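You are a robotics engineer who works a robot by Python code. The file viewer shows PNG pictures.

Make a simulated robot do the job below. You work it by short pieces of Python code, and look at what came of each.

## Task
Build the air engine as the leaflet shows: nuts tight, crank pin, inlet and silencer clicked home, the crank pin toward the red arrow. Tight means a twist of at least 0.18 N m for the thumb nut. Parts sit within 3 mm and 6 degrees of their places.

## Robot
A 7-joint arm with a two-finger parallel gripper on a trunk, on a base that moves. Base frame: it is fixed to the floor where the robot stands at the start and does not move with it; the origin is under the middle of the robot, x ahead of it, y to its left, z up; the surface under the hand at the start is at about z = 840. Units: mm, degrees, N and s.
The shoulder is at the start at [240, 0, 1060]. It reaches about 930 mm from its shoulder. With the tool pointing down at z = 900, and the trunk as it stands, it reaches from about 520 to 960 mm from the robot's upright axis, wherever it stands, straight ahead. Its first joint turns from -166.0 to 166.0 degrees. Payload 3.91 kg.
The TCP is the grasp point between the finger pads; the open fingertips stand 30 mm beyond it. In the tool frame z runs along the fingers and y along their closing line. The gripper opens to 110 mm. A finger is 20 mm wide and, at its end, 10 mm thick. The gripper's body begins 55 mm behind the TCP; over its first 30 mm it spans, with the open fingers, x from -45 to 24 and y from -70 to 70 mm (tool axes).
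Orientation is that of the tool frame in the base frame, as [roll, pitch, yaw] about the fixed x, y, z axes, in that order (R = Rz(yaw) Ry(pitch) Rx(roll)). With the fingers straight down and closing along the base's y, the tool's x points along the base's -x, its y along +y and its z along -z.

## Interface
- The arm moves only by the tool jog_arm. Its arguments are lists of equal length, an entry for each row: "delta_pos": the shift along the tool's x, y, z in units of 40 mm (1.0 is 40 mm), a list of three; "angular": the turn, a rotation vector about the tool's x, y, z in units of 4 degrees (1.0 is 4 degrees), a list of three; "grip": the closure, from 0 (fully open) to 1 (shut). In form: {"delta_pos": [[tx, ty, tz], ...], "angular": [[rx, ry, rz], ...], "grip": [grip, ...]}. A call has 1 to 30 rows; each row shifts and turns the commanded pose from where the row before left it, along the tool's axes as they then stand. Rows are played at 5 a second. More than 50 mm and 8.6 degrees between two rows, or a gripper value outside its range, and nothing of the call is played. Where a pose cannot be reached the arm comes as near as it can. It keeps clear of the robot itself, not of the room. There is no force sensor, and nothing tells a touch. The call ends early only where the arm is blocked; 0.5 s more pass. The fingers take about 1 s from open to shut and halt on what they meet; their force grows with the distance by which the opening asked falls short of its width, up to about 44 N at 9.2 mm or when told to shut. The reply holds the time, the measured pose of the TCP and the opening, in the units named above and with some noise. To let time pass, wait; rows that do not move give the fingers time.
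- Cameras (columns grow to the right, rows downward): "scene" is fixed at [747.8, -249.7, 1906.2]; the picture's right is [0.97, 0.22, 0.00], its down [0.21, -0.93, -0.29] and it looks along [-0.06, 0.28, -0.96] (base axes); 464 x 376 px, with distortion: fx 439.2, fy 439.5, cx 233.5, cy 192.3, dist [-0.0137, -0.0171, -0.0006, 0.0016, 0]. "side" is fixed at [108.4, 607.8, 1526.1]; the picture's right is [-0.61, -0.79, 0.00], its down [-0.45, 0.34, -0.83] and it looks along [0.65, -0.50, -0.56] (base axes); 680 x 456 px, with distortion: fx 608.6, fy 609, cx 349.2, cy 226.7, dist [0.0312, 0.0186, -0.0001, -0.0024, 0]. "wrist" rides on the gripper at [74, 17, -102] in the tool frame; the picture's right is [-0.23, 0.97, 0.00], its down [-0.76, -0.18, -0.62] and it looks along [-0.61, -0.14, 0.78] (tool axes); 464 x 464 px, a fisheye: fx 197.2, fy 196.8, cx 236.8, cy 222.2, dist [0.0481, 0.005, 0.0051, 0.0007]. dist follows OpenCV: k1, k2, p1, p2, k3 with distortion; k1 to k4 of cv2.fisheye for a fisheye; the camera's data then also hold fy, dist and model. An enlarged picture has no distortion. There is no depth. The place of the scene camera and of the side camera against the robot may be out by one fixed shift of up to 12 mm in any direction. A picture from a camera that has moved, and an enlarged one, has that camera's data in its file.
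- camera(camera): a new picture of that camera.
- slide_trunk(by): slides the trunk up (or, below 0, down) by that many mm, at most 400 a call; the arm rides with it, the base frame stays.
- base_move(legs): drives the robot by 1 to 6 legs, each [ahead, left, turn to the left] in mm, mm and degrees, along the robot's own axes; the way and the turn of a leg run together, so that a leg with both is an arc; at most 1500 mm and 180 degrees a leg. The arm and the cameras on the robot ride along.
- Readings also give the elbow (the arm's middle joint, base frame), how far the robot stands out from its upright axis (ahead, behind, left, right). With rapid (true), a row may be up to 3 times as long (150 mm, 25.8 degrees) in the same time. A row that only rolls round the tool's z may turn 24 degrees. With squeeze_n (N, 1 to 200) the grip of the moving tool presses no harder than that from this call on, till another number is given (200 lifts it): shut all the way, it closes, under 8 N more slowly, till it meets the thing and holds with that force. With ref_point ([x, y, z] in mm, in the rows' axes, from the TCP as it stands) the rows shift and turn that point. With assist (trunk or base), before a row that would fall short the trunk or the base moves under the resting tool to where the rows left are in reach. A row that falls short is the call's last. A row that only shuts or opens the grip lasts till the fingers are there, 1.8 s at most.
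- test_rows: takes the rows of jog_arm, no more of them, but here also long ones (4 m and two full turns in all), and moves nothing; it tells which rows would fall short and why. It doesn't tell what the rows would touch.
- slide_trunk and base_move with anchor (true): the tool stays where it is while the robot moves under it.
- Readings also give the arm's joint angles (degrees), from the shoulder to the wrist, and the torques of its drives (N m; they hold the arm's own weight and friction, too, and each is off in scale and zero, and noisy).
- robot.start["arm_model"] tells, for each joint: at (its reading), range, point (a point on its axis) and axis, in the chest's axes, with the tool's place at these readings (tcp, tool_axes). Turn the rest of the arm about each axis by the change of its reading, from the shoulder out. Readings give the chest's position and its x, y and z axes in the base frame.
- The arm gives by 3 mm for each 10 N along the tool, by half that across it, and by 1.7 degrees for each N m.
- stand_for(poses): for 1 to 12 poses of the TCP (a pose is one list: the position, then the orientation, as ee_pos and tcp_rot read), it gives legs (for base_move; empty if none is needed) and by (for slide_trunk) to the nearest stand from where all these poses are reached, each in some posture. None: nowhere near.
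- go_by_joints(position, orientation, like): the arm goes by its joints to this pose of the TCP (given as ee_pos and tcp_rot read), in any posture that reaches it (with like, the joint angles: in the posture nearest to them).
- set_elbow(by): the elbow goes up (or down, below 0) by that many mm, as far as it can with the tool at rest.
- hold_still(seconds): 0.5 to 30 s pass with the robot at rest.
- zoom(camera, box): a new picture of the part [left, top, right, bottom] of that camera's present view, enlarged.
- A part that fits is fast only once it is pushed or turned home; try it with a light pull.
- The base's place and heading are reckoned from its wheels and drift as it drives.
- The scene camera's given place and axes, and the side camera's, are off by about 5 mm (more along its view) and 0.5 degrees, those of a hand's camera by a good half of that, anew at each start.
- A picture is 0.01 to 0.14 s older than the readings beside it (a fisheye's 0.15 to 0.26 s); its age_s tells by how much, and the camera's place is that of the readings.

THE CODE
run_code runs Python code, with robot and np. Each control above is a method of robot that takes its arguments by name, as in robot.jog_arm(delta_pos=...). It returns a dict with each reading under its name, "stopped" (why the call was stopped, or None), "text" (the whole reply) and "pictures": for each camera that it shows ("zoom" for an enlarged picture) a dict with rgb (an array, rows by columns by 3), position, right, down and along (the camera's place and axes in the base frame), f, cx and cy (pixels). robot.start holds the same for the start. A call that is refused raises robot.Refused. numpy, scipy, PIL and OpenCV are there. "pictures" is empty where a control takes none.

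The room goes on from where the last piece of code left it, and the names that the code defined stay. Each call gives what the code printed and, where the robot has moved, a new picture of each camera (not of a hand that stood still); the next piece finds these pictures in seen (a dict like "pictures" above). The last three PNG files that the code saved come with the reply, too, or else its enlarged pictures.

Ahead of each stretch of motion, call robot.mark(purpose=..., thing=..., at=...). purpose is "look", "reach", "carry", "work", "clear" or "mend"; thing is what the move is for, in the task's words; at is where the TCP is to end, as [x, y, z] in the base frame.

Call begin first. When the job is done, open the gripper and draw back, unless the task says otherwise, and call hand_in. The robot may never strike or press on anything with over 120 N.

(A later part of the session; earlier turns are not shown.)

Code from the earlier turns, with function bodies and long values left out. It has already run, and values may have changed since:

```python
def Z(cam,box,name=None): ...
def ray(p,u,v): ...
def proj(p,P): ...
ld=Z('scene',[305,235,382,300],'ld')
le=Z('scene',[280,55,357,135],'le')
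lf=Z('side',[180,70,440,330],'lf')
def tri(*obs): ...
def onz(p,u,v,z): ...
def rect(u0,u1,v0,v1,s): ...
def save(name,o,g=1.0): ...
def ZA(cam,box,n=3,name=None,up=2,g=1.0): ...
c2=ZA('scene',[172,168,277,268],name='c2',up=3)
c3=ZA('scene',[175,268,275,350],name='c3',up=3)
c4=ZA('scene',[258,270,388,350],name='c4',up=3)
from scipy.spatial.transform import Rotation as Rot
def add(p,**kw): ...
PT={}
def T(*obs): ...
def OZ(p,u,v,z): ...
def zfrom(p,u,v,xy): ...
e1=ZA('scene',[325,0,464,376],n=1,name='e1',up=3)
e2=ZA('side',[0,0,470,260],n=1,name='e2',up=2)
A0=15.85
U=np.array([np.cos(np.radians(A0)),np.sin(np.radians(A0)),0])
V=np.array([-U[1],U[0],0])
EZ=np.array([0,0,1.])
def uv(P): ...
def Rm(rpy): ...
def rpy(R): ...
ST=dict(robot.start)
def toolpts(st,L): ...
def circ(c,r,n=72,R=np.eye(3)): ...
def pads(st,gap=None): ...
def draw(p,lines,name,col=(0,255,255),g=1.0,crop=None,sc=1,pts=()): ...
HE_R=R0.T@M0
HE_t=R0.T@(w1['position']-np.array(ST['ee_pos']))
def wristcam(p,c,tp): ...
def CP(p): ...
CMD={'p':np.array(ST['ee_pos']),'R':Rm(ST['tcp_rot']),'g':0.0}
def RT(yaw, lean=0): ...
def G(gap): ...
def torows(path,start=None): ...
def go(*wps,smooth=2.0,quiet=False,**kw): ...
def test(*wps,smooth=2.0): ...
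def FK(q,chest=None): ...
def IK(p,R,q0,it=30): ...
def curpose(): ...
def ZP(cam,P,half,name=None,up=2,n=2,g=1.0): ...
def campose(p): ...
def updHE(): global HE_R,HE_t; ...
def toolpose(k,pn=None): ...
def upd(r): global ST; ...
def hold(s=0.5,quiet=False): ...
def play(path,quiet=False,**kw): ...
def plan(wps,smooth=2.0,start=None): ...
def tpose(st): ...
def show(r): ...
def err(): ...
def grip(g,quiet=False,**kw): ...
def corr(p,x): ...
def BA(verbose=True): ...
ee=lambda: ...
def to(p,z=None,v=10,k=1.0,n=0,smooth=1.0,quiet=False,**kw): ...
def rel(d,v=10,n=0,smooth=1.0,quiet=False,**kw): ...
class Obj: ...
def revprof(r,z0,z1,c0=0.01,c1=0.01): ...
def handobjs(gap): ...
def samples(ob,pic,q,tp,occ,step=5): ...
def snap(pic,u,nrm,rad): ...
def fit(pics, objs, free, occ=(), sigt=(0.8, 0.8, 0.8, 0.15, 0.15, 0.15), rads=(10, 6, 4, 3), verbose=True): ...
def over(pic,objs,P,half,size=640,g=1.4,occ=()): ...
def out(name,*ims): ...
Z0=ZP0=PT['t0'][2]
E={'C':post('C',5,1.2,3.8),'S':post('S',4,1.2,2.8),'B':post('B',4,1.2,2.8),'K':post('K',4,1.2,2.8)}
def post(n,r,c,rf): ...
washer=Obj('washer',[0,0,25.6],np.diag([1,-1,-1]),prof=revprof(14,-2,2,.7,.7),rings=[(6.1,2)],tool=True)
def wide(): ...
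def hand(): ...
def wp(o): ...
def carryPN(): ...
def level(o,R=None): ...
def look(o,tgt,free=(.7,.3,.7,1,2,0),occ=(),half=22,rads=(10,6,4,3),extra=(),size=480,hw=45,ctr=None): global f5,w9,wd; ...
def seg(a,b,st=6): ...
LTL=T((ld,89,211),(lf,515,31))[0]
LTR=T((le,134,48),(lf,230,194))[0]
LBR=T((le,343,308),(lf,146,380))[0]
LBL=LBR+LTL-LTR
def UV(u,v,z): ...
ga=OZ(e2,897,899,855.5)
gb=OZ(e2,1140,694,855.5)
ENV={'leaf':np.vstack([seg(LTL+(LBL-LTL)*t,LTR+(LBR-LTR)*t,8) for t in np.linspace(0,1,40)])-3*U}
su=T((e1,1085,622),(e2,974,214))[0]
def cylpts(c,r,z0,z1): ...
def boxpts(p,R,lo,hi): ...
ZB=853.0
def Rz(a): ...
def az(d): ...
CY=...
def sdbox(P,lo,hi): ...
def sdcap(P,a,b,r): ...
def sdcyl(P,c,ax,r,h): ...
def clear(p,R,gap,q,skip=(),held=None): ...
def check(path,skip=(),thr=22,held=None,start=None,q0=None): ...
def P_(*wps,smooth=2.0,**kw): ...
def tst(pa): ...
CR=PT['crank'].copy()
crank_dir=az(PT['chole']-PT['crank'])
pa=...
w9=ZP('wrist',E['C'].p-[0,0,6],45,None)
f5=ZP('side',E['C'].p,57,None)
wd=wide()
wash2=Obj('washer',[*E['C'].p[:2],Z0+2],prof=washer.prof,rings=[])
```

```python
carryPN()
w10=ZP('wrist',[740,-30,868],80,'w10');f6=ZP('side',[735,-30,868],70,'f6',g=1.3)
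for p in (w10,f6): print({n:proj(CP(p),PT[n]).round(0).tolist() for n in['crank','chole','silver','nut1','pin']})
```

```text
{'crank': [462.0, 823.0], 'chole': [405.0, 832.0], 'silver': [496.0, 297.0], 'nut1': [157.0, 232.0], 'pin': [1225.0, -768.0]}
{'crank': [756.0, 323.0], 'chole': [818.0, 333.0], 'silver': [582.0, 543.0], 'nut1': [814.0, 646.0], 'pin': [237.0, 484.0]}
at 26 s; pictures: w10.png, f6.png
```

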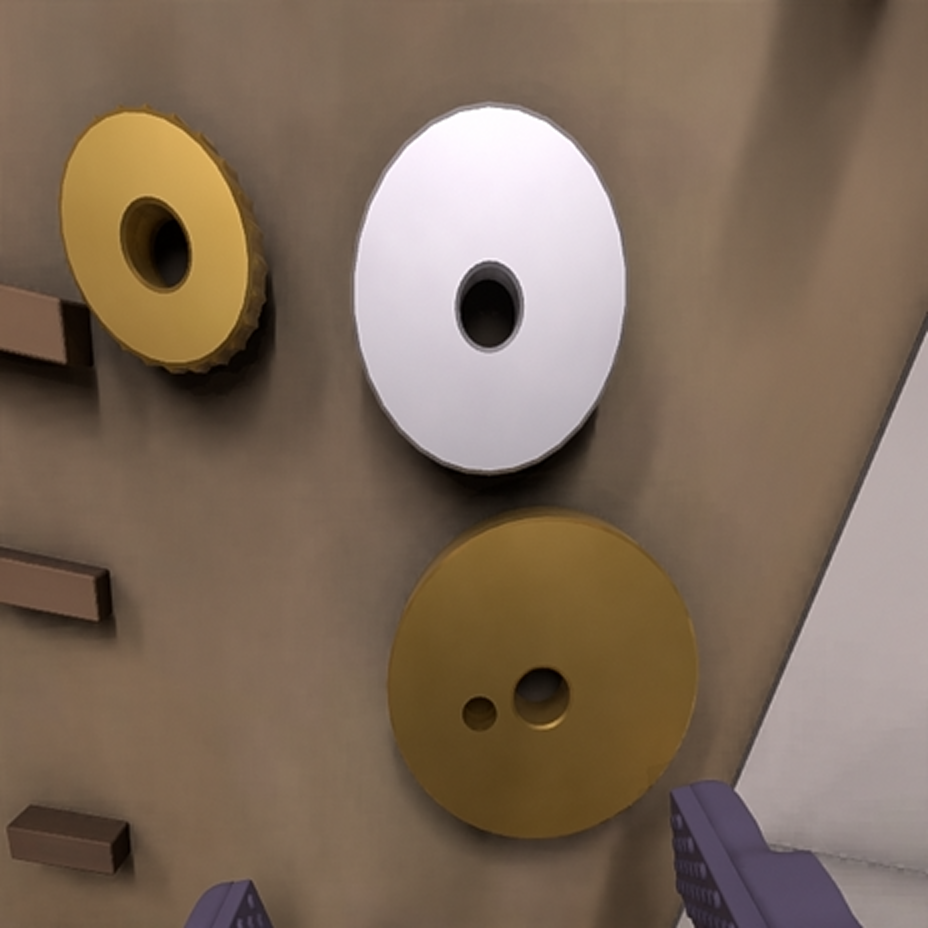

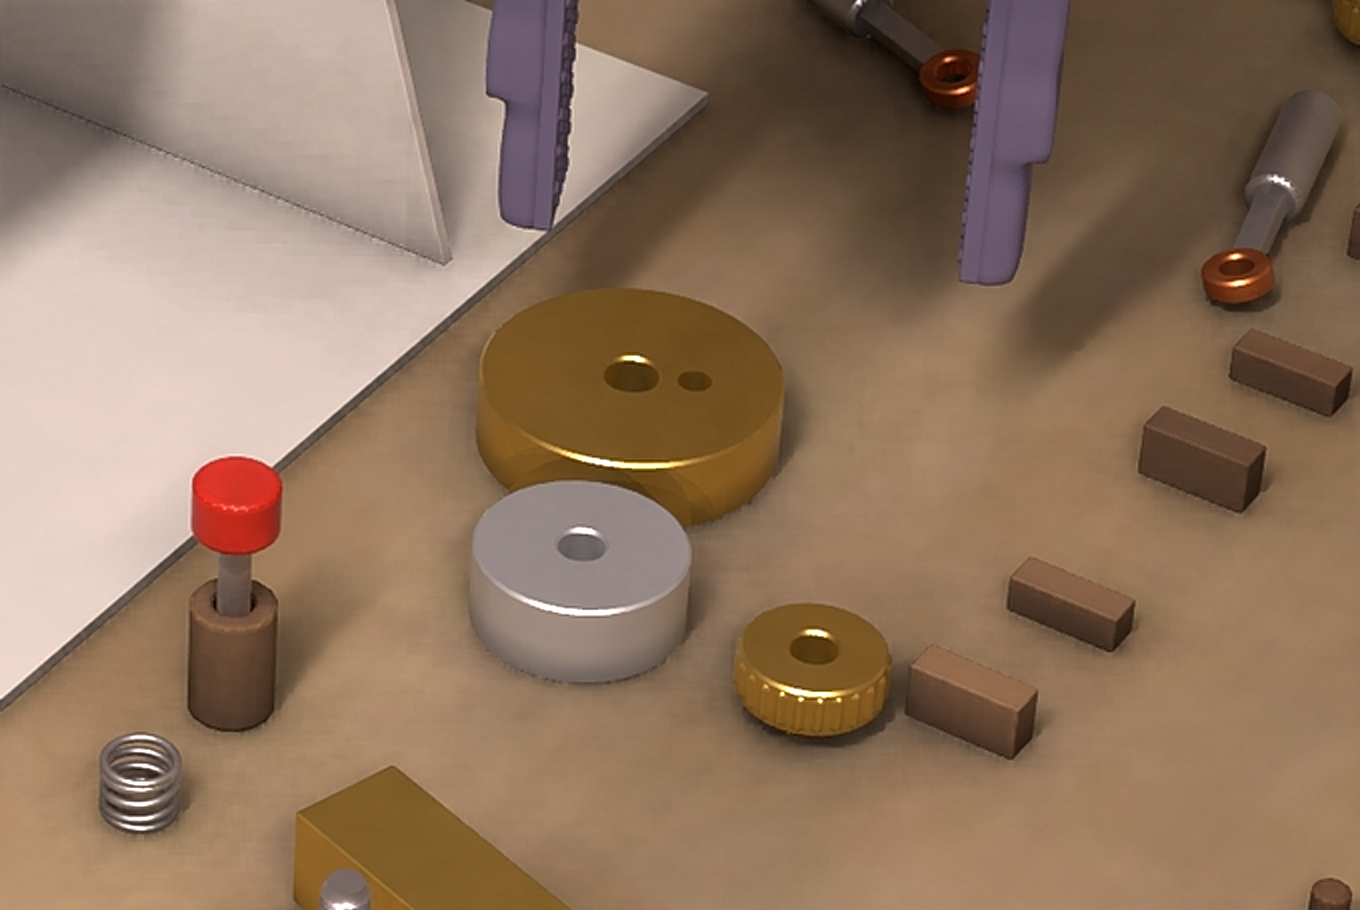

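```python
cr=OZ(f6,632,374,868.6);ch=OZ(f6,695,381,868.6);print(cr,ch,az(ch-cr),np.linalg.norm(ch-cr))
cr2=OZ(w10,541,697,868.6);ch2=OZ(w10,479,713,868.6);print(cr2,ch2,az(ch2-cr2),np.linalg.norm(ch2-cr2))
crank=Obj('crank',[cr[0],cr[1],ZB],Rz(az(ch2-cr2)),prof=revprof(30,0,16,.6,.6),rings=[(5.7,16),(3.3,16,12,0)])
silver=Obj('silver',[*PT['silver'][:2],ZB],prof=revprof(20,0,16.8,.6,.6),rings=[(4.9,16.8)])
fit([w10,f6],[crank,silver],{crank:(1,1,.4,0,0,3),silver:(.5,.5,.4,0,0,0)},sigt=(1,1,1,.2,.2,.2),rads=(12,8,5,3))
print(hand()[0],CMD['p'],ST['cam'][0]-(tpose(ST)[0]+tpose(ST)[1]@HE_t))
out('o1',over(f6,[crank,silver],[745,-25,860],55,700),over(w10,[crank,silver],[745,-25,860],70,700))
```

```text
[761.62 -39.99 868.6 ] [752.63 -47.95 868.6 ] -138.50277408303415 12.008580580906116
[761.33 -41.25 868.6 ] [752.45 -49.09 868.6 ] -138.56615650582467 11.84409369823773
fit [('wr', 'crank', 264, 2.3), ('wr', 'silver', 224, 1.5), ('si', 'crank', 213, 1.5), ('si', 'silver', 158, 0.4)]
  crank [761.13 -39.7  852.68] rpy [  -0.    -0.  -139.7]
  silver [727.53   3.96 852.54] rpy [ 0. -0. -0.]
  hand 13 [ 1.04  0.46  2.36  0.13  0.   -0.03]
[761.34 -71.14 919.96] [759.73 -70.62 918.  ] [ 1.67 -1.44  0.82]
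at 26 s; pictures: o1.png
```

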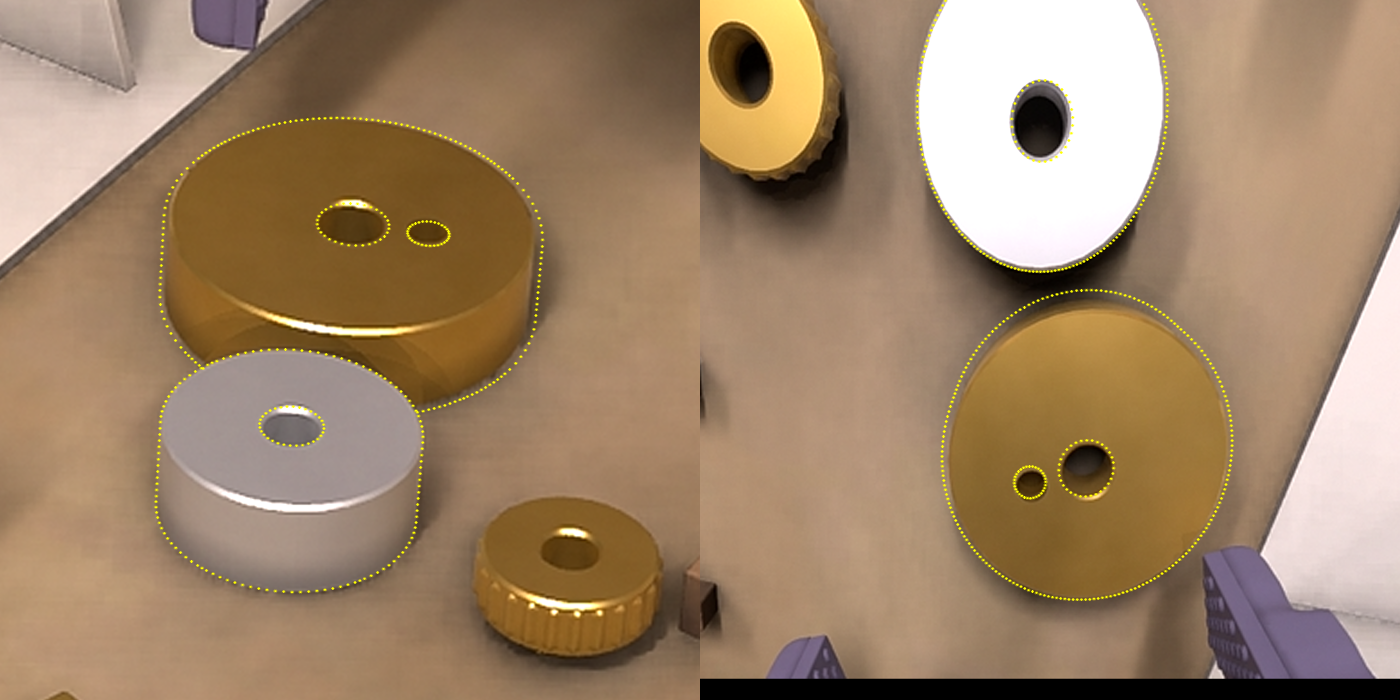

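```python
crank.prof=revprof(29,0,16,.6,.6)
fit([w10,f6],[crank,silver],{crank:(1,1,.4,0,0,3),silver:(.5,.5,.4,0,0,0)},sigt=(1,1,1,.2,.2,.2),rads=(8,5,3))
off=hand()[0]-CMD['p'];print(off)
ZB=852.7
tg=np.array([crank.p[0],crank.p[1],ZB+5+30])-off*[.5,.5,.5]
ENV['crank']=cylpts(crank.p,29,ZB,ZB+16)
robot.mark(purpose='reach',thing='crank disc',at=tg.tolist())
pa=P_(dict(p=tg+[0,0,20],v=22),dict(p=tg,v=14),smooth=1.5);play(pa)
grip(1.0,squeeze_n=200)
def est():
    p,R=tpose(ST);R=Rot.from_matrix([R,ST['cam'][1]@HE_R.T]).mean().as_matrix();return ST['cam'][0]-R@HE_t,R
def attach(o,center=True):
    p,R=est();o.p=R.T@(o.p-p);o.R=R.T@o.R;o.tool=True
    if center: o.p[1]=0
    ENV.pop(o.name,None);print(o.name,'in hand',o.p)
attach(crank)
ARROW=az(E['S'].p-E['C'].p)
Rp=Rz(ARROW-rpy(CMD['R']@crank.R)[2])@CMD['R'];print(ARROW,rpy(Rp))
def over_t(o,tgt,R,h): return np.array(tgt)+[0,0,h]-R@o.p
tg=over_t(crank,E['C'].p,Rp,3.5)
robot.mark(purpose='carry',thing='crank disc',at=over_t(crank,[*E['C'].p[:2],Z0+4],Rp,0).tolist())
pa=P_(dict(p=CMD['p']+[-4,0,45],v=25),dict(p=[700,60,978],R=RT(-25)),dict(p=[tg[0],tg[1],972],R=Rp),dict(p=tg,v=22),held=([-29,-29,19],[29,29,35]))
```

```text
fit [('wr', 'crank', 264, 0.5), ('wr', 'silver', 224, 0.4), ('si', 'crank', 211, 0.3), ('si', 'silver', 158, 0.4)]
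  crank [761.81 -40.04 852.53] rpy [  -0.    -0.  -138.8]
  silver [727.51   3.98 852.53] rpy [ 0. -0. -0.]
  hand 13 [ 1.14  0.62  2.13  0.1  -0.03 -0.05]
[ 1.72 -0.36  1.73]
5 rows; ik 0.0 q [ 54.  94. -89.  99. -86.  90. -85.] q7 -88 -85 elbow [ 481. -269. 1089.] {'fing/crank': (8, 3), 'wrist/leaf': (21, 2)}
t 27.4 pos [761.9 -39.4 886.6] err [ 0.94  0.46 -0.23] [0.01 0.14 0.1 ] cam [ 1.3 -1.1 -0.2] gap 75.9 q [53.5, 94.1, -89.3, 98.1, -85.8, 90.2, -85.4] tq [-0.18, 21.53, 10.98, 0.28, -0.11, 0.1, -0.01] elb [481.0, -268.7, 1091.1] 
t 28.6 pos [762.5 -39.5 887.5] err [1.54 0.36 0.67] [-0.05  0.22  0.1 ] cam [ 0.2 -1.8  0.2] gap 57.2 q [53.6, 94.1, -89.3, 98.1, -85.7, 90.2, -85.5] tq [0.21, 21.29, 11.27, 0.16, -0.14, -0.18, -0.07] elb [481.0, -268.7, 1091.1] 
crank in hand [ 1.44  0.   35.07]
-74.13152781614565 [ 180.     0.  -165.3]
15 rows; ik 0.0 q [  27.   97.  -84.  116.  -81.   92. -105.] q7 -105 -85 elbow [ 574. -130. 1111.] {'held/silver': (5, 1), 'wrist/leaf': (22, 1)}
at 29 s; pictures: scene, wrist, side
```

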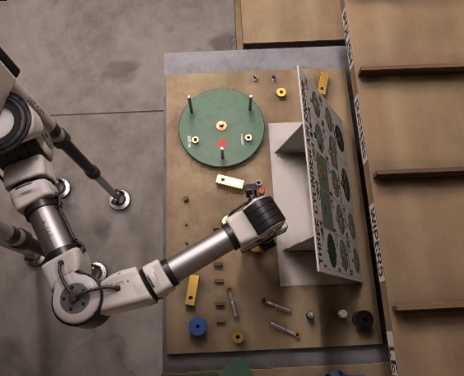

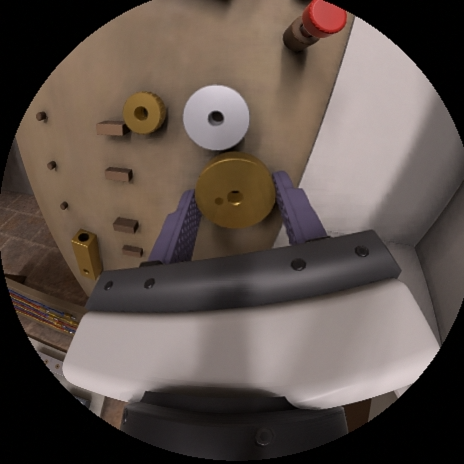

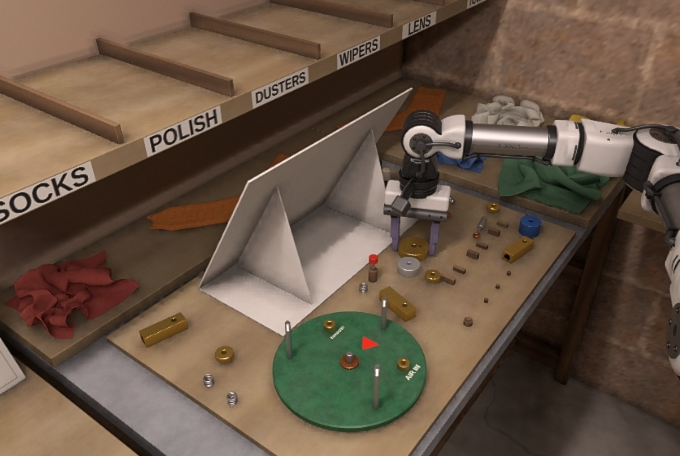

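```python
play(pa);hold(quiet=True)
d=look(crank,E['C'].p,free=(1.5,.3,1,1,1,3),occ=[wash2],half=38,hw=60,rads=(14,10,6,4,3))
```

```text
t 32.0 pos [609.4 227.8 922.7] err [ 0.4  -1.73 -1.25] [ 0.03 -0.1   0.  ] cam [0.  1.9 0.9] gap 57.2 q [27.2, 97.3, -84.4, 116.6, -81.0, 91.6, -104.8] tq [-0.22, 18.4, 11.84, -0.38, -0.08, 0.11, -0.05] elb [572.1, -127.7, 1111.5] 
crank in hand [ 1.12  0.07 35.48] world [608.18 228.47 888.07] axis [-0. -0.  1.] yaw -73.6 to target [-0.58  0.7  -2.69] | hand-cmd [ 0.44 -0.94 -0.4 ] PN [0.15 0.69 0.65 0.14 0.26 0.05]
at 33 s; pictures: scene, wrist, side, o1.png
```

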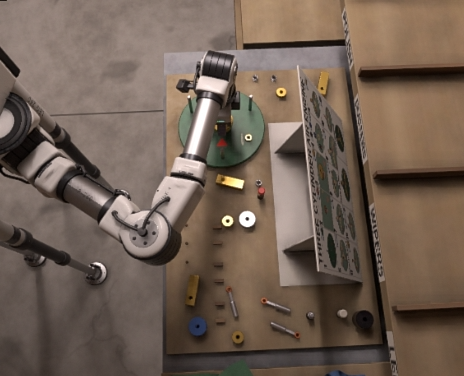

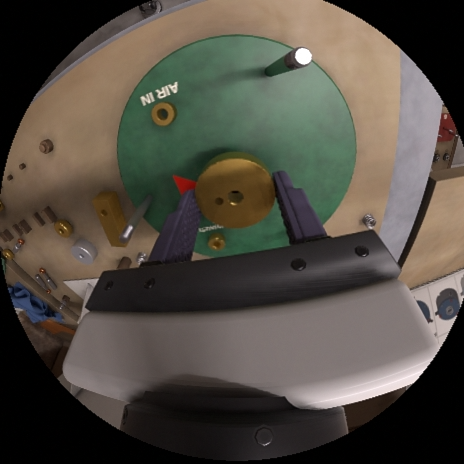

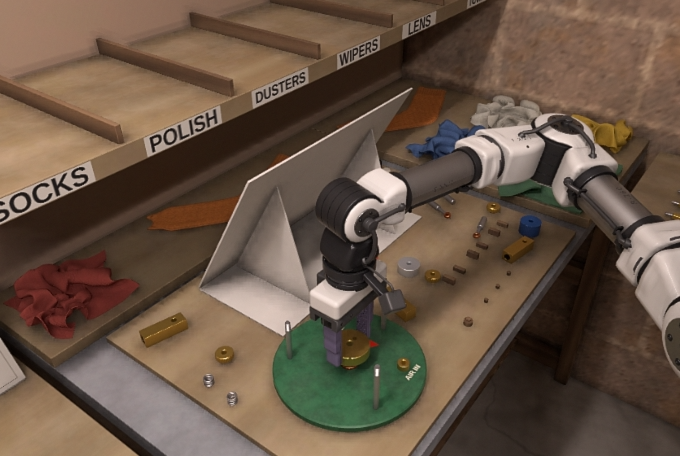

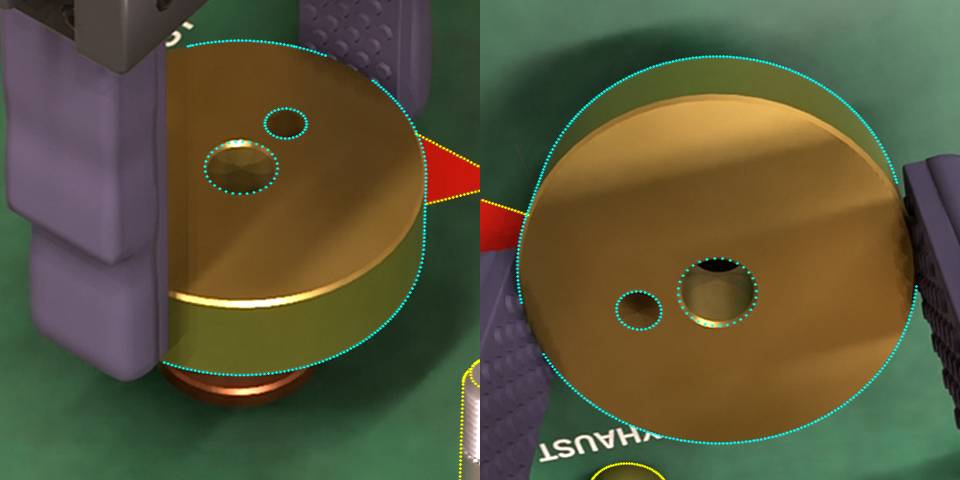

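```python
def lag(): return est()[0]-CMD['p']
def insert(d,first,total,lim=2.6,v1=2.5,v2=9):
    # d: offset to the target's top; first: depth of the first stage; total: whole depth
    p0=CMD['p'].copy();l0=hand()[0]-p0
    go(dict(p=p0+[d[0],d[1],min(0,d[2]+1.5)],v=3),dict(p=p0+[d[0],d[1],d[2]-first+min(l0[2],0)],v=v1),smooth=1)
    print('lag',lag())
    if lag()[2]>lim: print('held up');return False
    go(dict(p=p0+[d[0],d[1],d[2]-total+l0[2]-.3],v=v2),smooth=1.5);print('lag',lag());return lag()[2]<lim
ok=insert(d,4.5,E['C'].p[2]-(Z0+4))
hold(quiet=True)
d=look(crank,[*E['C'].p[:2],Z0+4],free=(.3,.2,.5,1,1,2),occ=[wash2],half=38,hw=60)
```

```text
t 33.7 pos [609.4 229.5 919.7] err [ 0.98 -0.73  3.34] [-0.12  0.07  0.  ] cam [-0.6  0.3  1. ] gap 57.2 q [26.8, 97.1, -85.0, 116.5, -81.4, 91.4, -104.6] tq [-0.55, 15.87, 8.09, 0.09, -0.18, -0.5, -0.01] elb [575.6, -128.6, 1109.1] 
lag [ 0.37 -0.43  4.34]
held up
crank in hand [ 1.1   0.09 35.48] world [607.64 229.71 884.36] axis [-0.01 -0.    1.  ] yaw -73.4 to target [ -0.03  -0.54 -14.02] | hand-cmd [ 0.48 -0.31  3.48] PN [-0.4   0.53  0.24  0.11  0.12  0.04]
at 34 s; pictures: scene, wrist, side, o1.png
```

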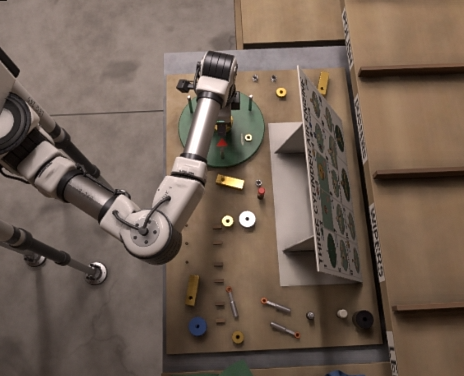

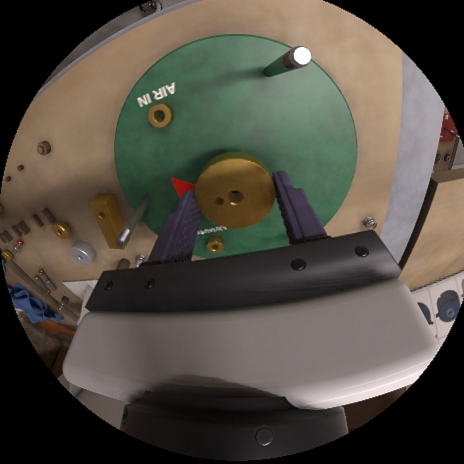

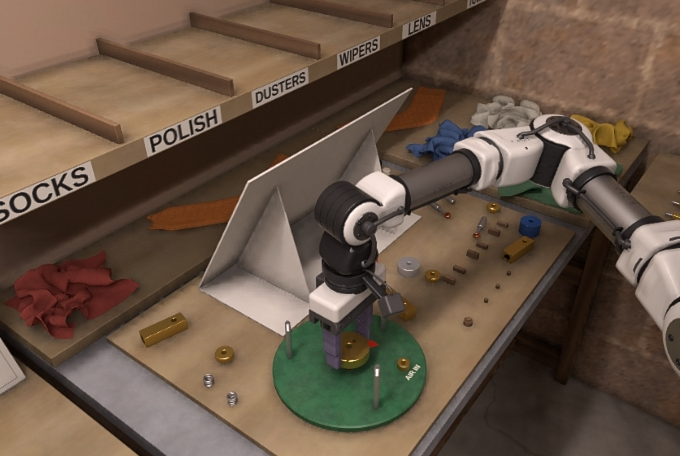

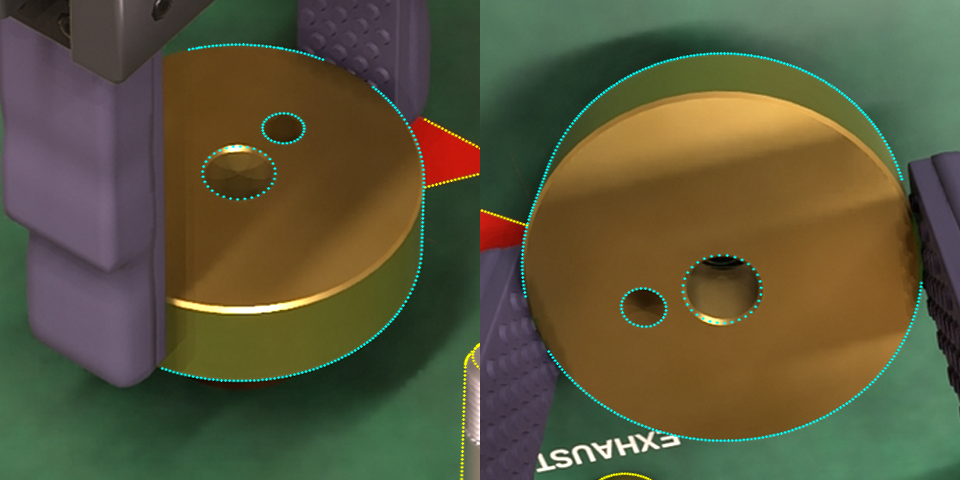

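```python
rel([-.1,-.9,0.8],v=1);print(lag())
if lag()[2]<2.2:
    rel([0,0,-11.6],v=6);print(lag())
hold(quiet=True)
d=look(crank,[*E['C'].p[:2],Z0+4],free=(.3,.2,.5,1,1,2),occ=[wash2],half=38,hw=60)
```

```text
t 35.3 pos [609.5 229.4 916.3] err [ 1.18  0.07 -0.86] [0.07 0.12 0.  ] cam [-1.   0.9  0.6] gap 57.2 q [27.1, 96.8, -85.1, 116.8, -81.6, 91.2, -104.6] tq [-0.42, 19.81, 11.91, -0.22, -0.12, 0.22, -0.03] elb [573.7, -131.0, 1109.5] 
[ 0.2   1.17 -0.3 ]
t 36.2 pos [608.2 230.5 905.4] err [-0.12  1.17 -0.16] [-0.03  0.1  -0.1 ] cam [-0.  -0.9 -0.9] gap 57.2 q [26.9, 96.1, -86.5, 117.0, -82.9, 90.4, -104.4] tq [-0.46, 19.73, 12.12, -0.29, -0.16, -0.12, -0.05] elb [576.9, -128.5, 1103.1] 
[-0.14  0.41 -1.06]
crank in hand [ 1.08  0.07 35.49] world [607.6  229.6  870.04] axis [-0.01 -0.    1.  ] yaw -73.4 to target [ 0.   -0.44  0.3 ] | hand-cmd [ 0.55  0.44 -0.04] PN [ 0.67 -0.73  0.02  0.09  0.23  0.17]
at 37 s; pictures: scene, wrist, side, o1.png
```

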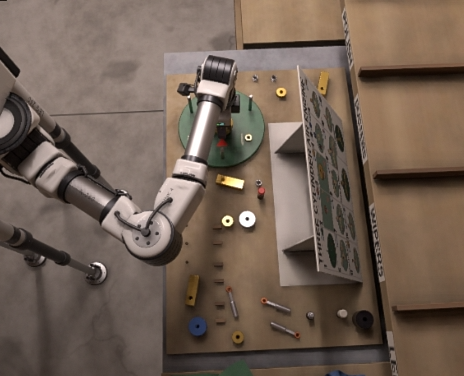

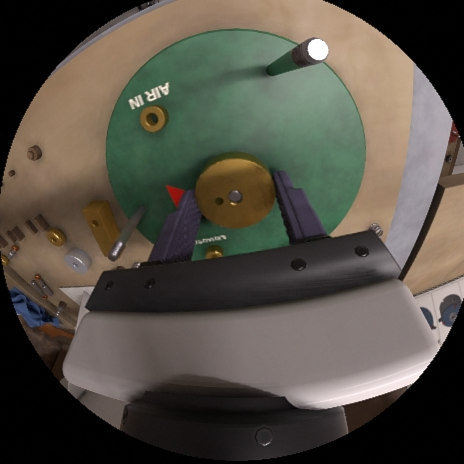

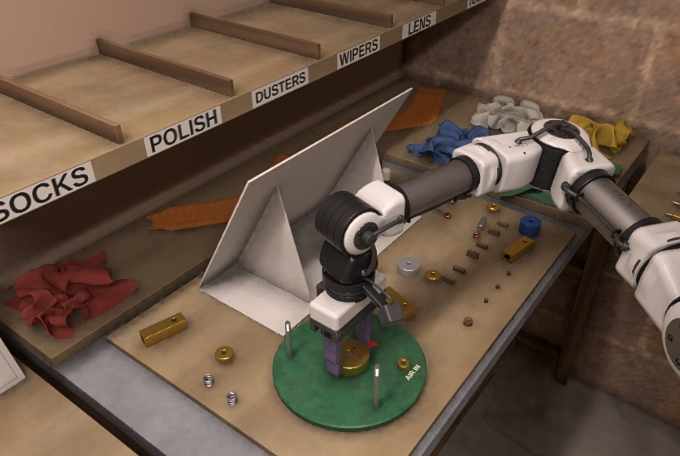

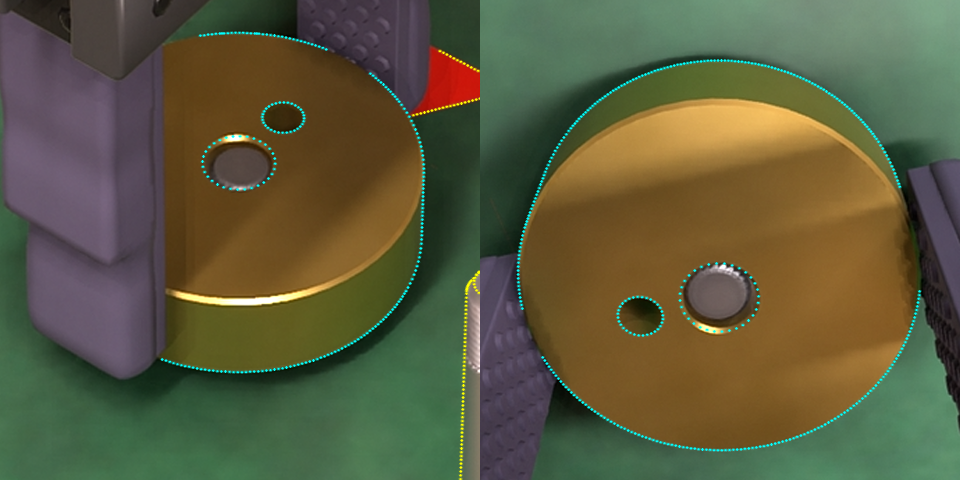

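```python
def detach(o,snapz=None):
    o.p,o.R=wp(o);o.tool=False
    if snapz is not None: o.p[2]=snapz
detach(crank);crank.p[:2]=E['C'].p[:2];crank.R=Rz(rpy(crank.R)[2]);ENV['crank']=cylpts(crank.p,29,870,886)
Z0=866.0
ENG=[E[n] for n in('S','B','K','air','exh','tri','plate')]+[crank]
robot.mark(purpose='clear',thing='crank disc',at=(CMD['p']+[0,0,60]).tolist())
grip(G(72),quiet=True)
robot.mark(purpose='reach',thing='silver spacer',at=[silver.p[0],silver.p[1],ZB+32.5])
pa=P_(dict(p=CMD['p']+[0,0,66],v=30),dict(p=[silver.p[0]-8,silver.p[1]+5,968],R=RT(8),g=G(56)),dict(p=[silver.p[0],silver.p[1],912],v=25))
play(pa);hold(quiet=True)
def pre(o,free=(3,3,.3,0,0,0),others=(),half=35,hw=60,rads=(16,10,6,4,3),size=420,side=True,ctr=None,occ=()):
    global w9,f5
    carryPN();c=o.p+[0,0,8] if ctr is None else np.array(ctr)
    w9=ZP('wrist',c,hw,None);pics=[w9]
    if side: f5=ZP('side',c,57,None);pics.append(f5)
    p0=o.p.copy()
    fit(pics,[o]+list(others),{o:free},sigt=(1,1,1,.15,.15,.15) if side else None,rads=rads,occ=occ)
    print('moved',o.p-p0,'hand-cmd',hand()[0]-CMD['p'])
    out('o1',*[over(p,[o]+list(others),c,half,size,occ=occ) for p in pics[::-1]])
pre(silver)
```

```text
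13 rows; ik 0.0 q [  52.   93.  -84.  106.  -86.   95. -134.] q7 -134 -104 elbow [ 488. -265. 1083.] {'fing/crank': (7, 0)}
t 40.5 pos [726.9   3.7 909.3] err [-0.61 -0.28 -2.7 ] [-0.01  0.1   0.2 ] cam [1.  0.2 0.9] gap 56.2 q [52.6, 92.6, -83.9, 105.9, -85.8, 95.2, -134.4] tq [0.18, 19.77, 10.22, 0.15, -0.08, 0.07, -0.13] elb [484.3, -263.7, 1079.6] 
fit [('wr', 'silver', 248, 0.5), ('si', 'silver', 169, 0.4)]
  silver [727.52   3.97 852.41] rpy [ 0.  0. -0.]
  hand 17 [ 0.49 -0.05  1.56 -0.01 -0.01  0.  ]
moved [ 0.02 -0.01 -0.12] hand-cmd [-0.12 -0.24 -0.84]
at 41 s; pictures: scene, wrist, side, o1.png
```

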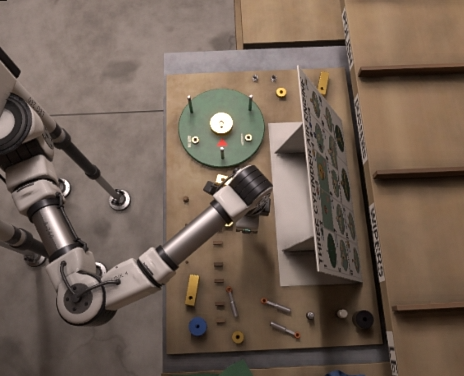

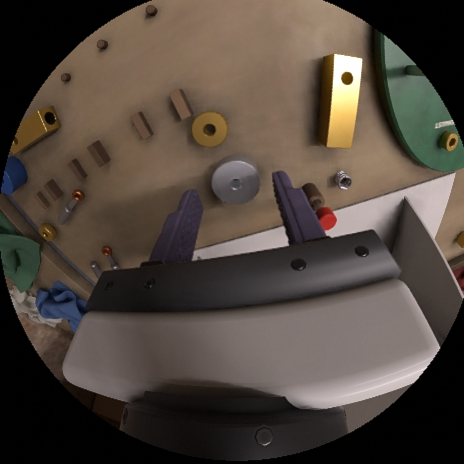

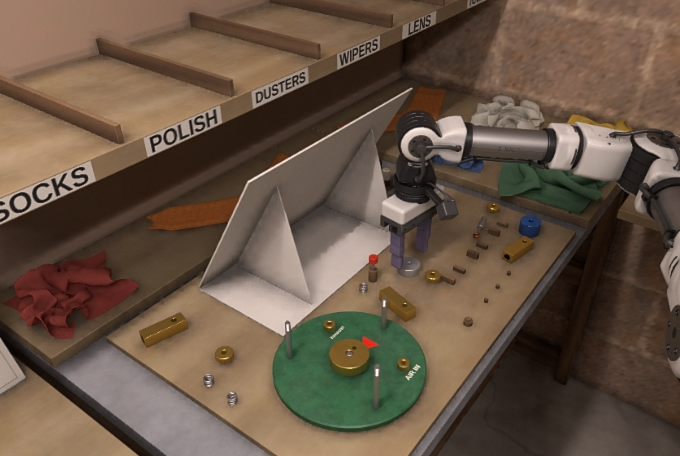

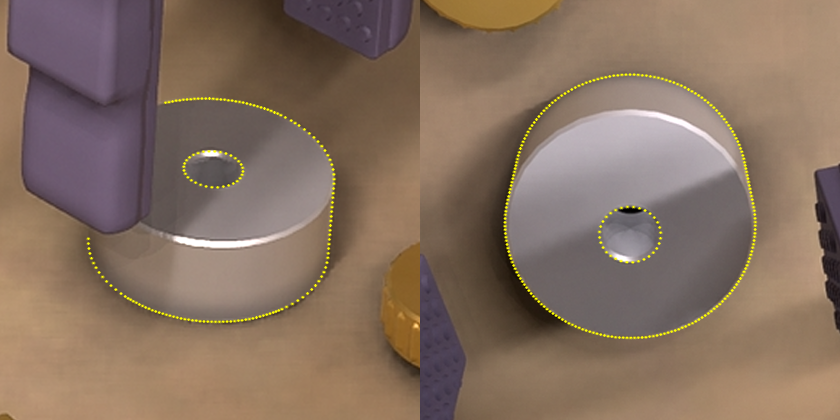

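```python
ZB=852.5
def descend_grip(tg,R=None,sq=200,v=14,g=1.0):
    off=hand()[0]-CMD['p'];w=dict(p=np.array(tg)-off*.5,v=v)
    if R is not None: w['R']=R
    go(w,smooth=1.5,quiet=True);grip(g,squeeze_n=sq)
descend_grip([silver.p[0],silver.p[1],ZB+33])
attach(silver)
Rp=RT(15);tg=over_t(silver,E['S'].p,Rp,4)
robot.mark(purpose='carry',thing='silver spacer',at=over_t(silver,[*E['S'].p[:2],Z0],Rp,0).tolist())
pa=P_(dict(p=CMD['p']+[-5,0,50],v=28),dict(p=[tg[0]+25,tg[1]-40,tg[2]+20],R=RT(12)),dict(p=tg+[0,0,12],R=Rp,v=32),dict(p=tg,v=4.5),held=([-20,-20,16],[20,20,33]),skip=['S'])
play(pa);hold(quiet=True)
d=look(silver,E['S'].p,free=(1.2,.3,.8,1,1,0),half=32,hw=60,rads=(14,10,6,4,3),ctr=E['S'].p)
```

```text
t 43.2 pos [726.7   4.3 886. ] err [-0.88  0.21  0.08] [-0.  -0.   0.2] cam [1.2 0.8 1.7] gap 37.6 q [52.7, 91.0, -86.3, 106.4, -88.0, 93.4, -134.3] tq [0.01, 20.47, 10.15, 0.35, -0.12, 0.11, -0.06] elb [484.1, -262.3, 1067.3] 
silver in hand [ 0.5   0.   35.31]
12 rows; ik 0.0 q [  40.   99.  -78.  118.  -77.   97. -115.] q7 -134 -115 elbow [ 535. -200. 1122.] {}
t 45.9 pos [633.1 142.7 967.4] err [ 0.94 -1.91  0.58] [-0.17 -0.15 -0.  ] cam [0.5 1.1 1.2] gap 37.6 q [40.0, 99.1, -77.9, 117.8, -76.4, 96.3, -115.4] tq [-0.07, 17.58, 10.31, -0.64, -0.12, 0.03, -0.12] elb [532.9, -206.0, 1128.0] 
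silver in hand [ 0.04  0.07 34.85] world [633.5  143.5  933.13] axis [-0. -0.  1.] yaw 6.9 to target [-1.82  0.98 -5.62] | hand-cmd [ 1.38 -1.18  1.16] PN [ 0.33  0.73  0.47  0.2   0.11 -0.03]
at 46 s; pictures: scene, wrist, side, o1.png
```

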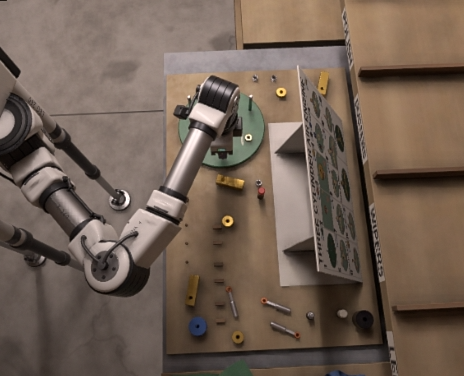

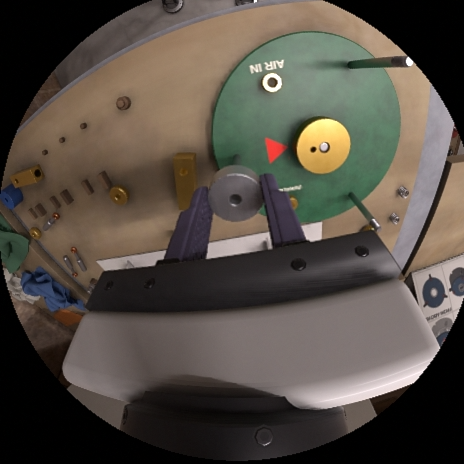

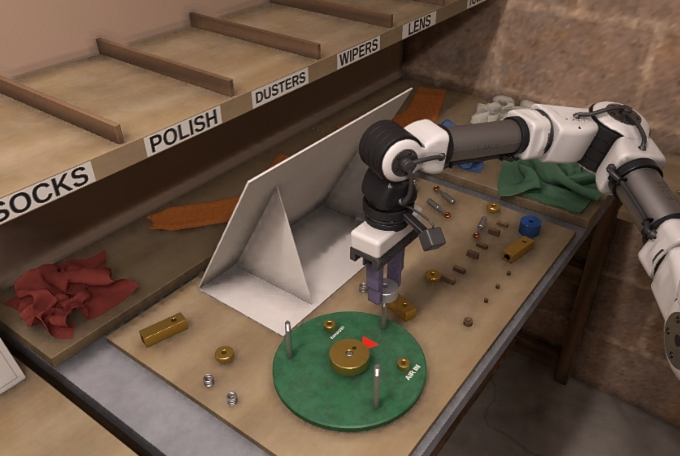

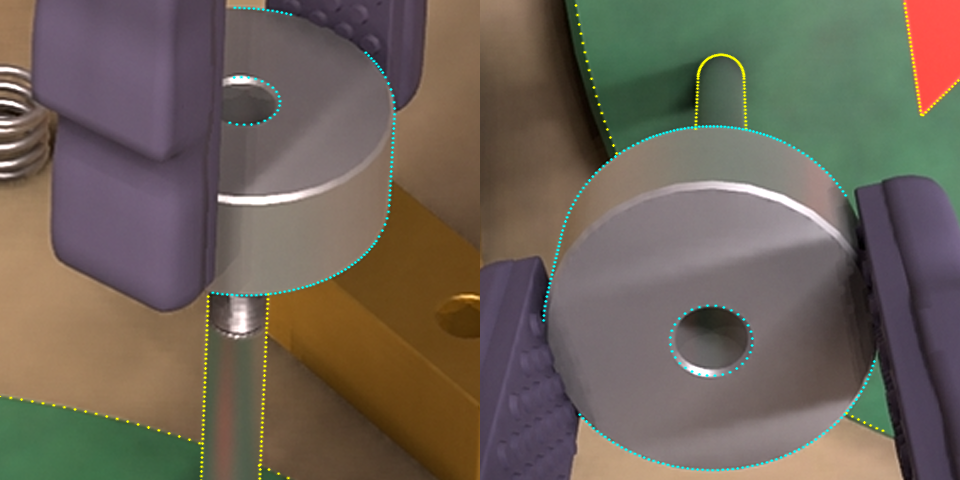

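```python
def relook(o,tgt,**kw):
    hold(quiet=True);kw.setdefault('free',(.2,.1,.2,.4,.4,0));return look(o,tgt,**kw)
rel([d[0]*.85,d[1]*.85,d[2]+.8],v=2.5,quiet=True)
d=relook(silver,E['S'].p,half=32,hw=60,ctr=E['S'].p,size=360)
def seat(d,first,total,lim=2.7,v2=12):
    p0=CMD['p'].copy();l0=hand()[0]-p0
    go(dict(p=p0+[d[0],d[1],-.4],v=1),dict(p=p0+[d[0],d[1],d[2]-first+min(l0[2],0)],v=2.5),smooth=1)
    print('lag',lag())
    if lag()[2]>lim: print('held up');return False
    go(dict(p=p0+[d[0],d[1],d[2]-total+l0[2]+4],v=v2),dict(p=p0+[d[0],d[1],d[2]-total+l0[2]-.3],v=4),smooth=1.5);print('lag',lag());return lag()[2]<lim
ok=seat(d,5.5,E['S'].p[2]-Z0)
```

```text
silver in hand [ 0.06  0.08 34.75] world [631.49 144.65 928.61] axis [ 0. -0.  1.] yaw 6.9 to target [ 0.19 -0.17 -1.1 ] | hand-cmd [ 0.95 -0.87  1.37] PN [-0.54 -0.43  1.86  0.2   0.14 -0.03]
t 49.0 pos [631.7 144.  955.6] err [ 0.89 -1.27  0.21] [-0.17 -0.15 -0.  ] cam [-0.8  0.7 -0.5] gap 37.6 q [40.0, 98.3, -79.2, 118.7, -77.7, 95.4, -114.9] tq [-0.09, 17.84, 10.38, -1.02, -0.09, 0.11, -0.08] elb [534.9, -202.3, 1118.6] 
lag [ 0.11 -0.43 -0.26]
t 50.6 pos [630.5 146.3 899.9] err [-0.31  1.03 -0.55] [-0.17 -0.15 -0.  ] cam [ 1.  -1.5 -0.6] gap 37.6 q [40.1, 94.6, -85.6, 120.4, -83.9, 91.5, -114.4] tq [-0.35, 17.21, 8.84, 0.64, -0.09, -0.1, -0.01] elb [539.1, -206.9, 1092.8] 
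lag [ 0.67 -0.4  -1.15]
at 51 s; pictures: scene, wrist, side, o1.png
```

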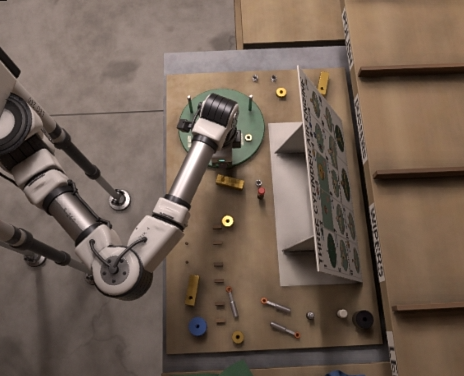

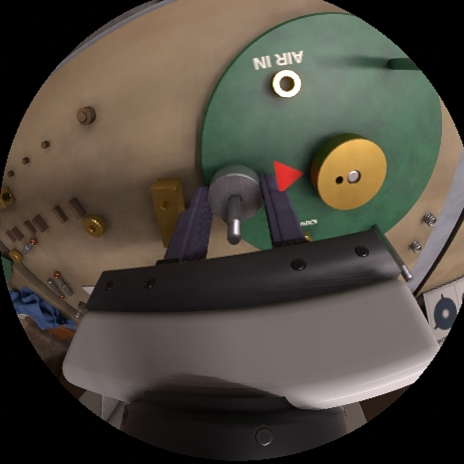

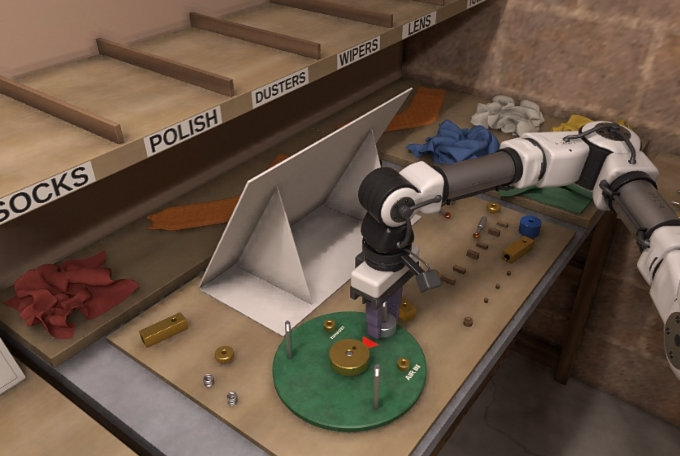

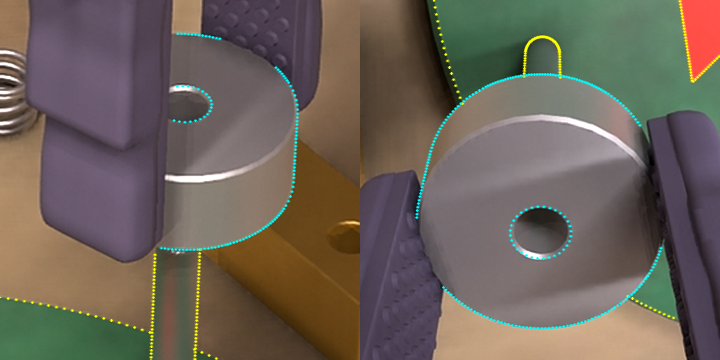

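```python
def put(o,n,z,r,h):
    o.tool=False;o.p=np.array([*E[n].p[:2],z]);o.R=np.eye(3);ENV[o.name]=cylpts(o.p,r,z,z+h)
put(silver,'S',Z0,20,16.8);ENG.append(silver)
robot.mark(purpose='clear',thing='silver spacer',at=(CMD['p']+[0,0,60]).tolist())
grip(G(56),quiet=True)
HB=PT['blue'][2]+.3-ZB;print(HB)
blue=Obj('blue',[*PT['blue'][:2],ZB],prof=revprof(20,0,HB,.6,.6),rings=[(4.9,HB)])
robot.mark(purpose='reach',thing='blue spacer',at=[blue.p[0],blue.p[1],ZB+36])
pa=P_(dict(p=CMD['p']+[0,0,68],v=32),dict(p=[blue.p[0]-5,blue.p[1]+40,962],R=RT(-55)),dict(p=[blue.p[0],blue.p[1],920],v=28));tst(pa)
check([(np.array([blue.p[0],blue.p[1],ZB+36]),RT(-55),G(56))],start=dict(p=pa[-1][0],R=pa[-1][1]))
play(pa);hold(quiet=True);pre(blue)
```

```text
25.706634024324217
16 rows; ik 0.0 q [  82.   94.  -84.  101.  -85.   95. -106.] q7 -115 -101 elbow [ 325. -350. 1088.] {'fing/silver': (7, 0), 'fing/cylA': (8, 0), 'fing/S': (9, 3)}
every row is in reach
1 rows; ik 0.0 q [  82.   93.  -88.  101.  -87.   92. -106.] q7 -106 -106 elbow [ 324. -351. 1080.] {'fing/blk5': (0, 0), 'fing/blue': (8, 0)}
t 55.3 pos [ 674.5 -265.9  920.1] err [-0.38 -0.95  0.1 ] [ 0.06 -0.08  0.2 ] cam [ 0.3 -1.7  0.4] gap 55.9 q [82.1, 93.8, -83.3, 100.9, -85.0, 95.7, -105.9] tq [0.54, 21.59, 11.04, 0.41, -0.12, 0.16, -0.11] elb [322.4, -350.0, 1086.1] 
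fit [('wr', 'blue', 258, 0.4), ('si', 'blue', 209, 0.4)]
  blue [ 674.61 -264.59  852.34] rpy [-0.  0.  0.]
  hand 20 [ 0.22  0.39  1.44  0.02 -0.02 -0.  ]
moved [-0.27  0.36 -0.16] hand-cmd [-0.57 -0.96  1.94]
at 56 s; pictures: scene, wrist, side, o1.png
```

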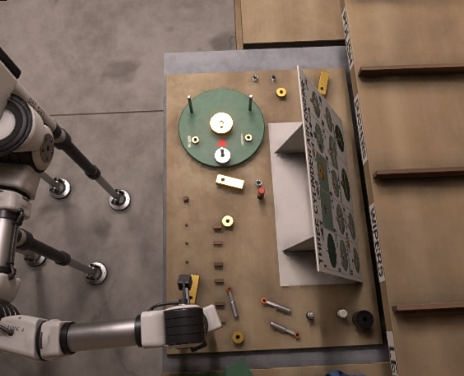

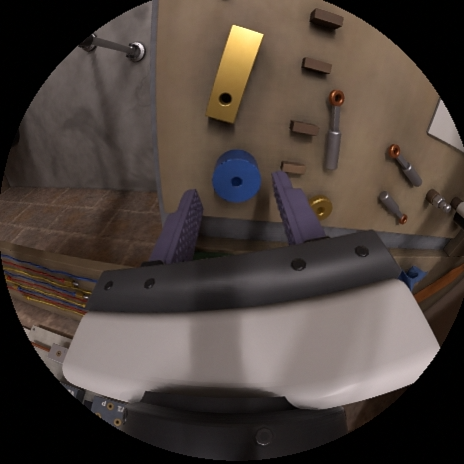

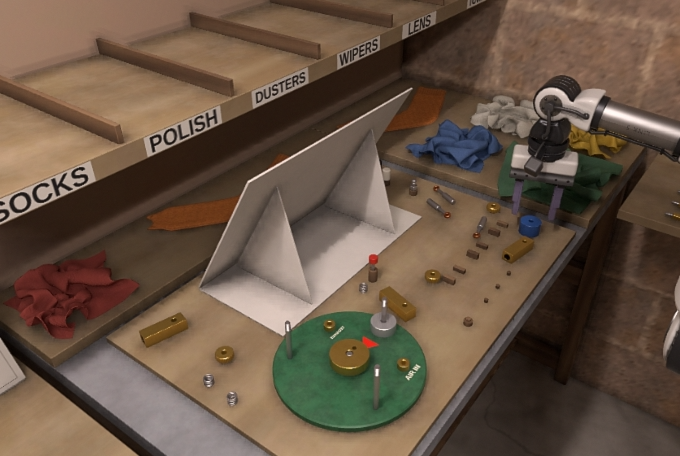

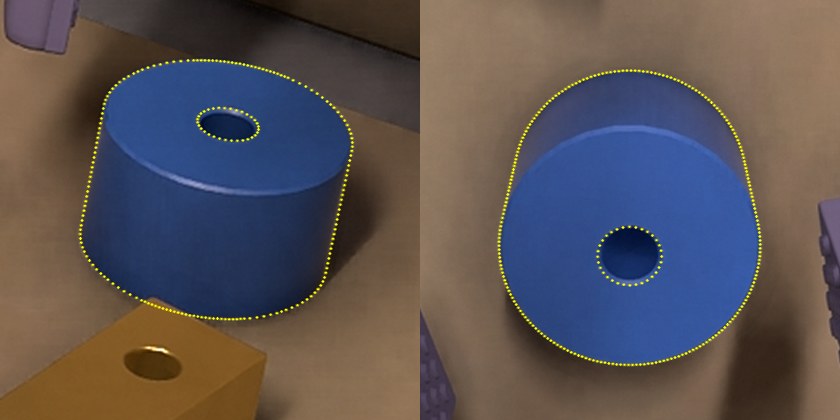

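```python
descend_grip([blue.p[0],blue.p[1],ZB+40],R=RT(-68))
attach(blue)
Rp=RT(-72);tg=over_t(blue,E['B'].p,Rp,4)
robot.mark(purpose='carry',thing='blue spacer',at=over_t(blue,[*E['B'].p[:2],Z0],Rp,0).tolist())
pa=P_(dict(p=CMD['p']+[0,5,60],v=30),dict(p=[675,60,995],R=Rp),dict(p=[tg[0],tg[1]-25,tg[2]+18]),dict(p=tg+[0,0,11],v=25),dict(p=tg,v=4.5),held=([-20,-20,14],[20,20,40]),skip=['B'])
check([(over_t(blue,[*E['B'].p[:2],Z0],Rp,0),Rp,G(56))],start=dict(p=pa[-1][0],R=Rp),skip=['B']);tst(pa)
play(pa);hold(quiet=True)
d=look(blue,E['B'].p,free=(1.2,.3,.8,1,1,0),half=36,hw=60,rads=(14,10,6,4,3),ctr=E['B'].p+[0,0,5])
```

```text
t 58.0 pos [ 674.6 -264.3  892.3] err [-0.3  -0.19  0.77] [ 0.07 -0.19  0.  ] cam [ 1.2 -1.4 -0.1] gap 38.6 q [82.2, 92.1, -86.1, 101.5, -87.1, 93.2, -92.5] tq [-0.2, 20.9, 11.04, 0.76, -0.06, 0.13, -0.05] elb [322.7, -354.2, 1073.5] 
blue in hand [ 1.47  0.   39.83]
21 rows; ik 0.0 q [ 16. 108. -87.  96. -72.  91. -27.] q7 -92 -27 elbow [ 579.  -59. 1168.] {'fing/blk5': (11, 0), 'body/leaf': (20, 16)}
1 rows; ik 0.0 q [ 16.  97. -88.  99. -83.  91. -25.] q7 -25 -25 elbow [ 593.  -62. 1101.] {}
every row is in reach
t 62.7 pos [669.4 290.1 979.7] err [ 0.18 -1.14 -1.09] [ 0.16  0.16 -0.2 ] cam [ 0.7 -1.4  0.1] gap 38.6 q [15.8, 106.6, -86.7, 96.2, -72.9, 91.3, -26.7] tq [-0.43, 20.52, 10.19, -1.21, -0.18, -0.04, 0.01] elb [581.2, -58.8, 1167.9] 
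blue in hand [ 0.25 -0.01 39.91] world [669.71 291.56 940.15] axis [ 0.01 -0.01  1.  ] yaw -4.1 to target [-0.94  1.08 -3.19] | hand-cmd [ 0.69 -0.21 -0.73] PN [ 0.6   0.83  0.56  0.28 -0.09  0.12]
at 63 s; pictures: scene, wrist, side, o1.png
```

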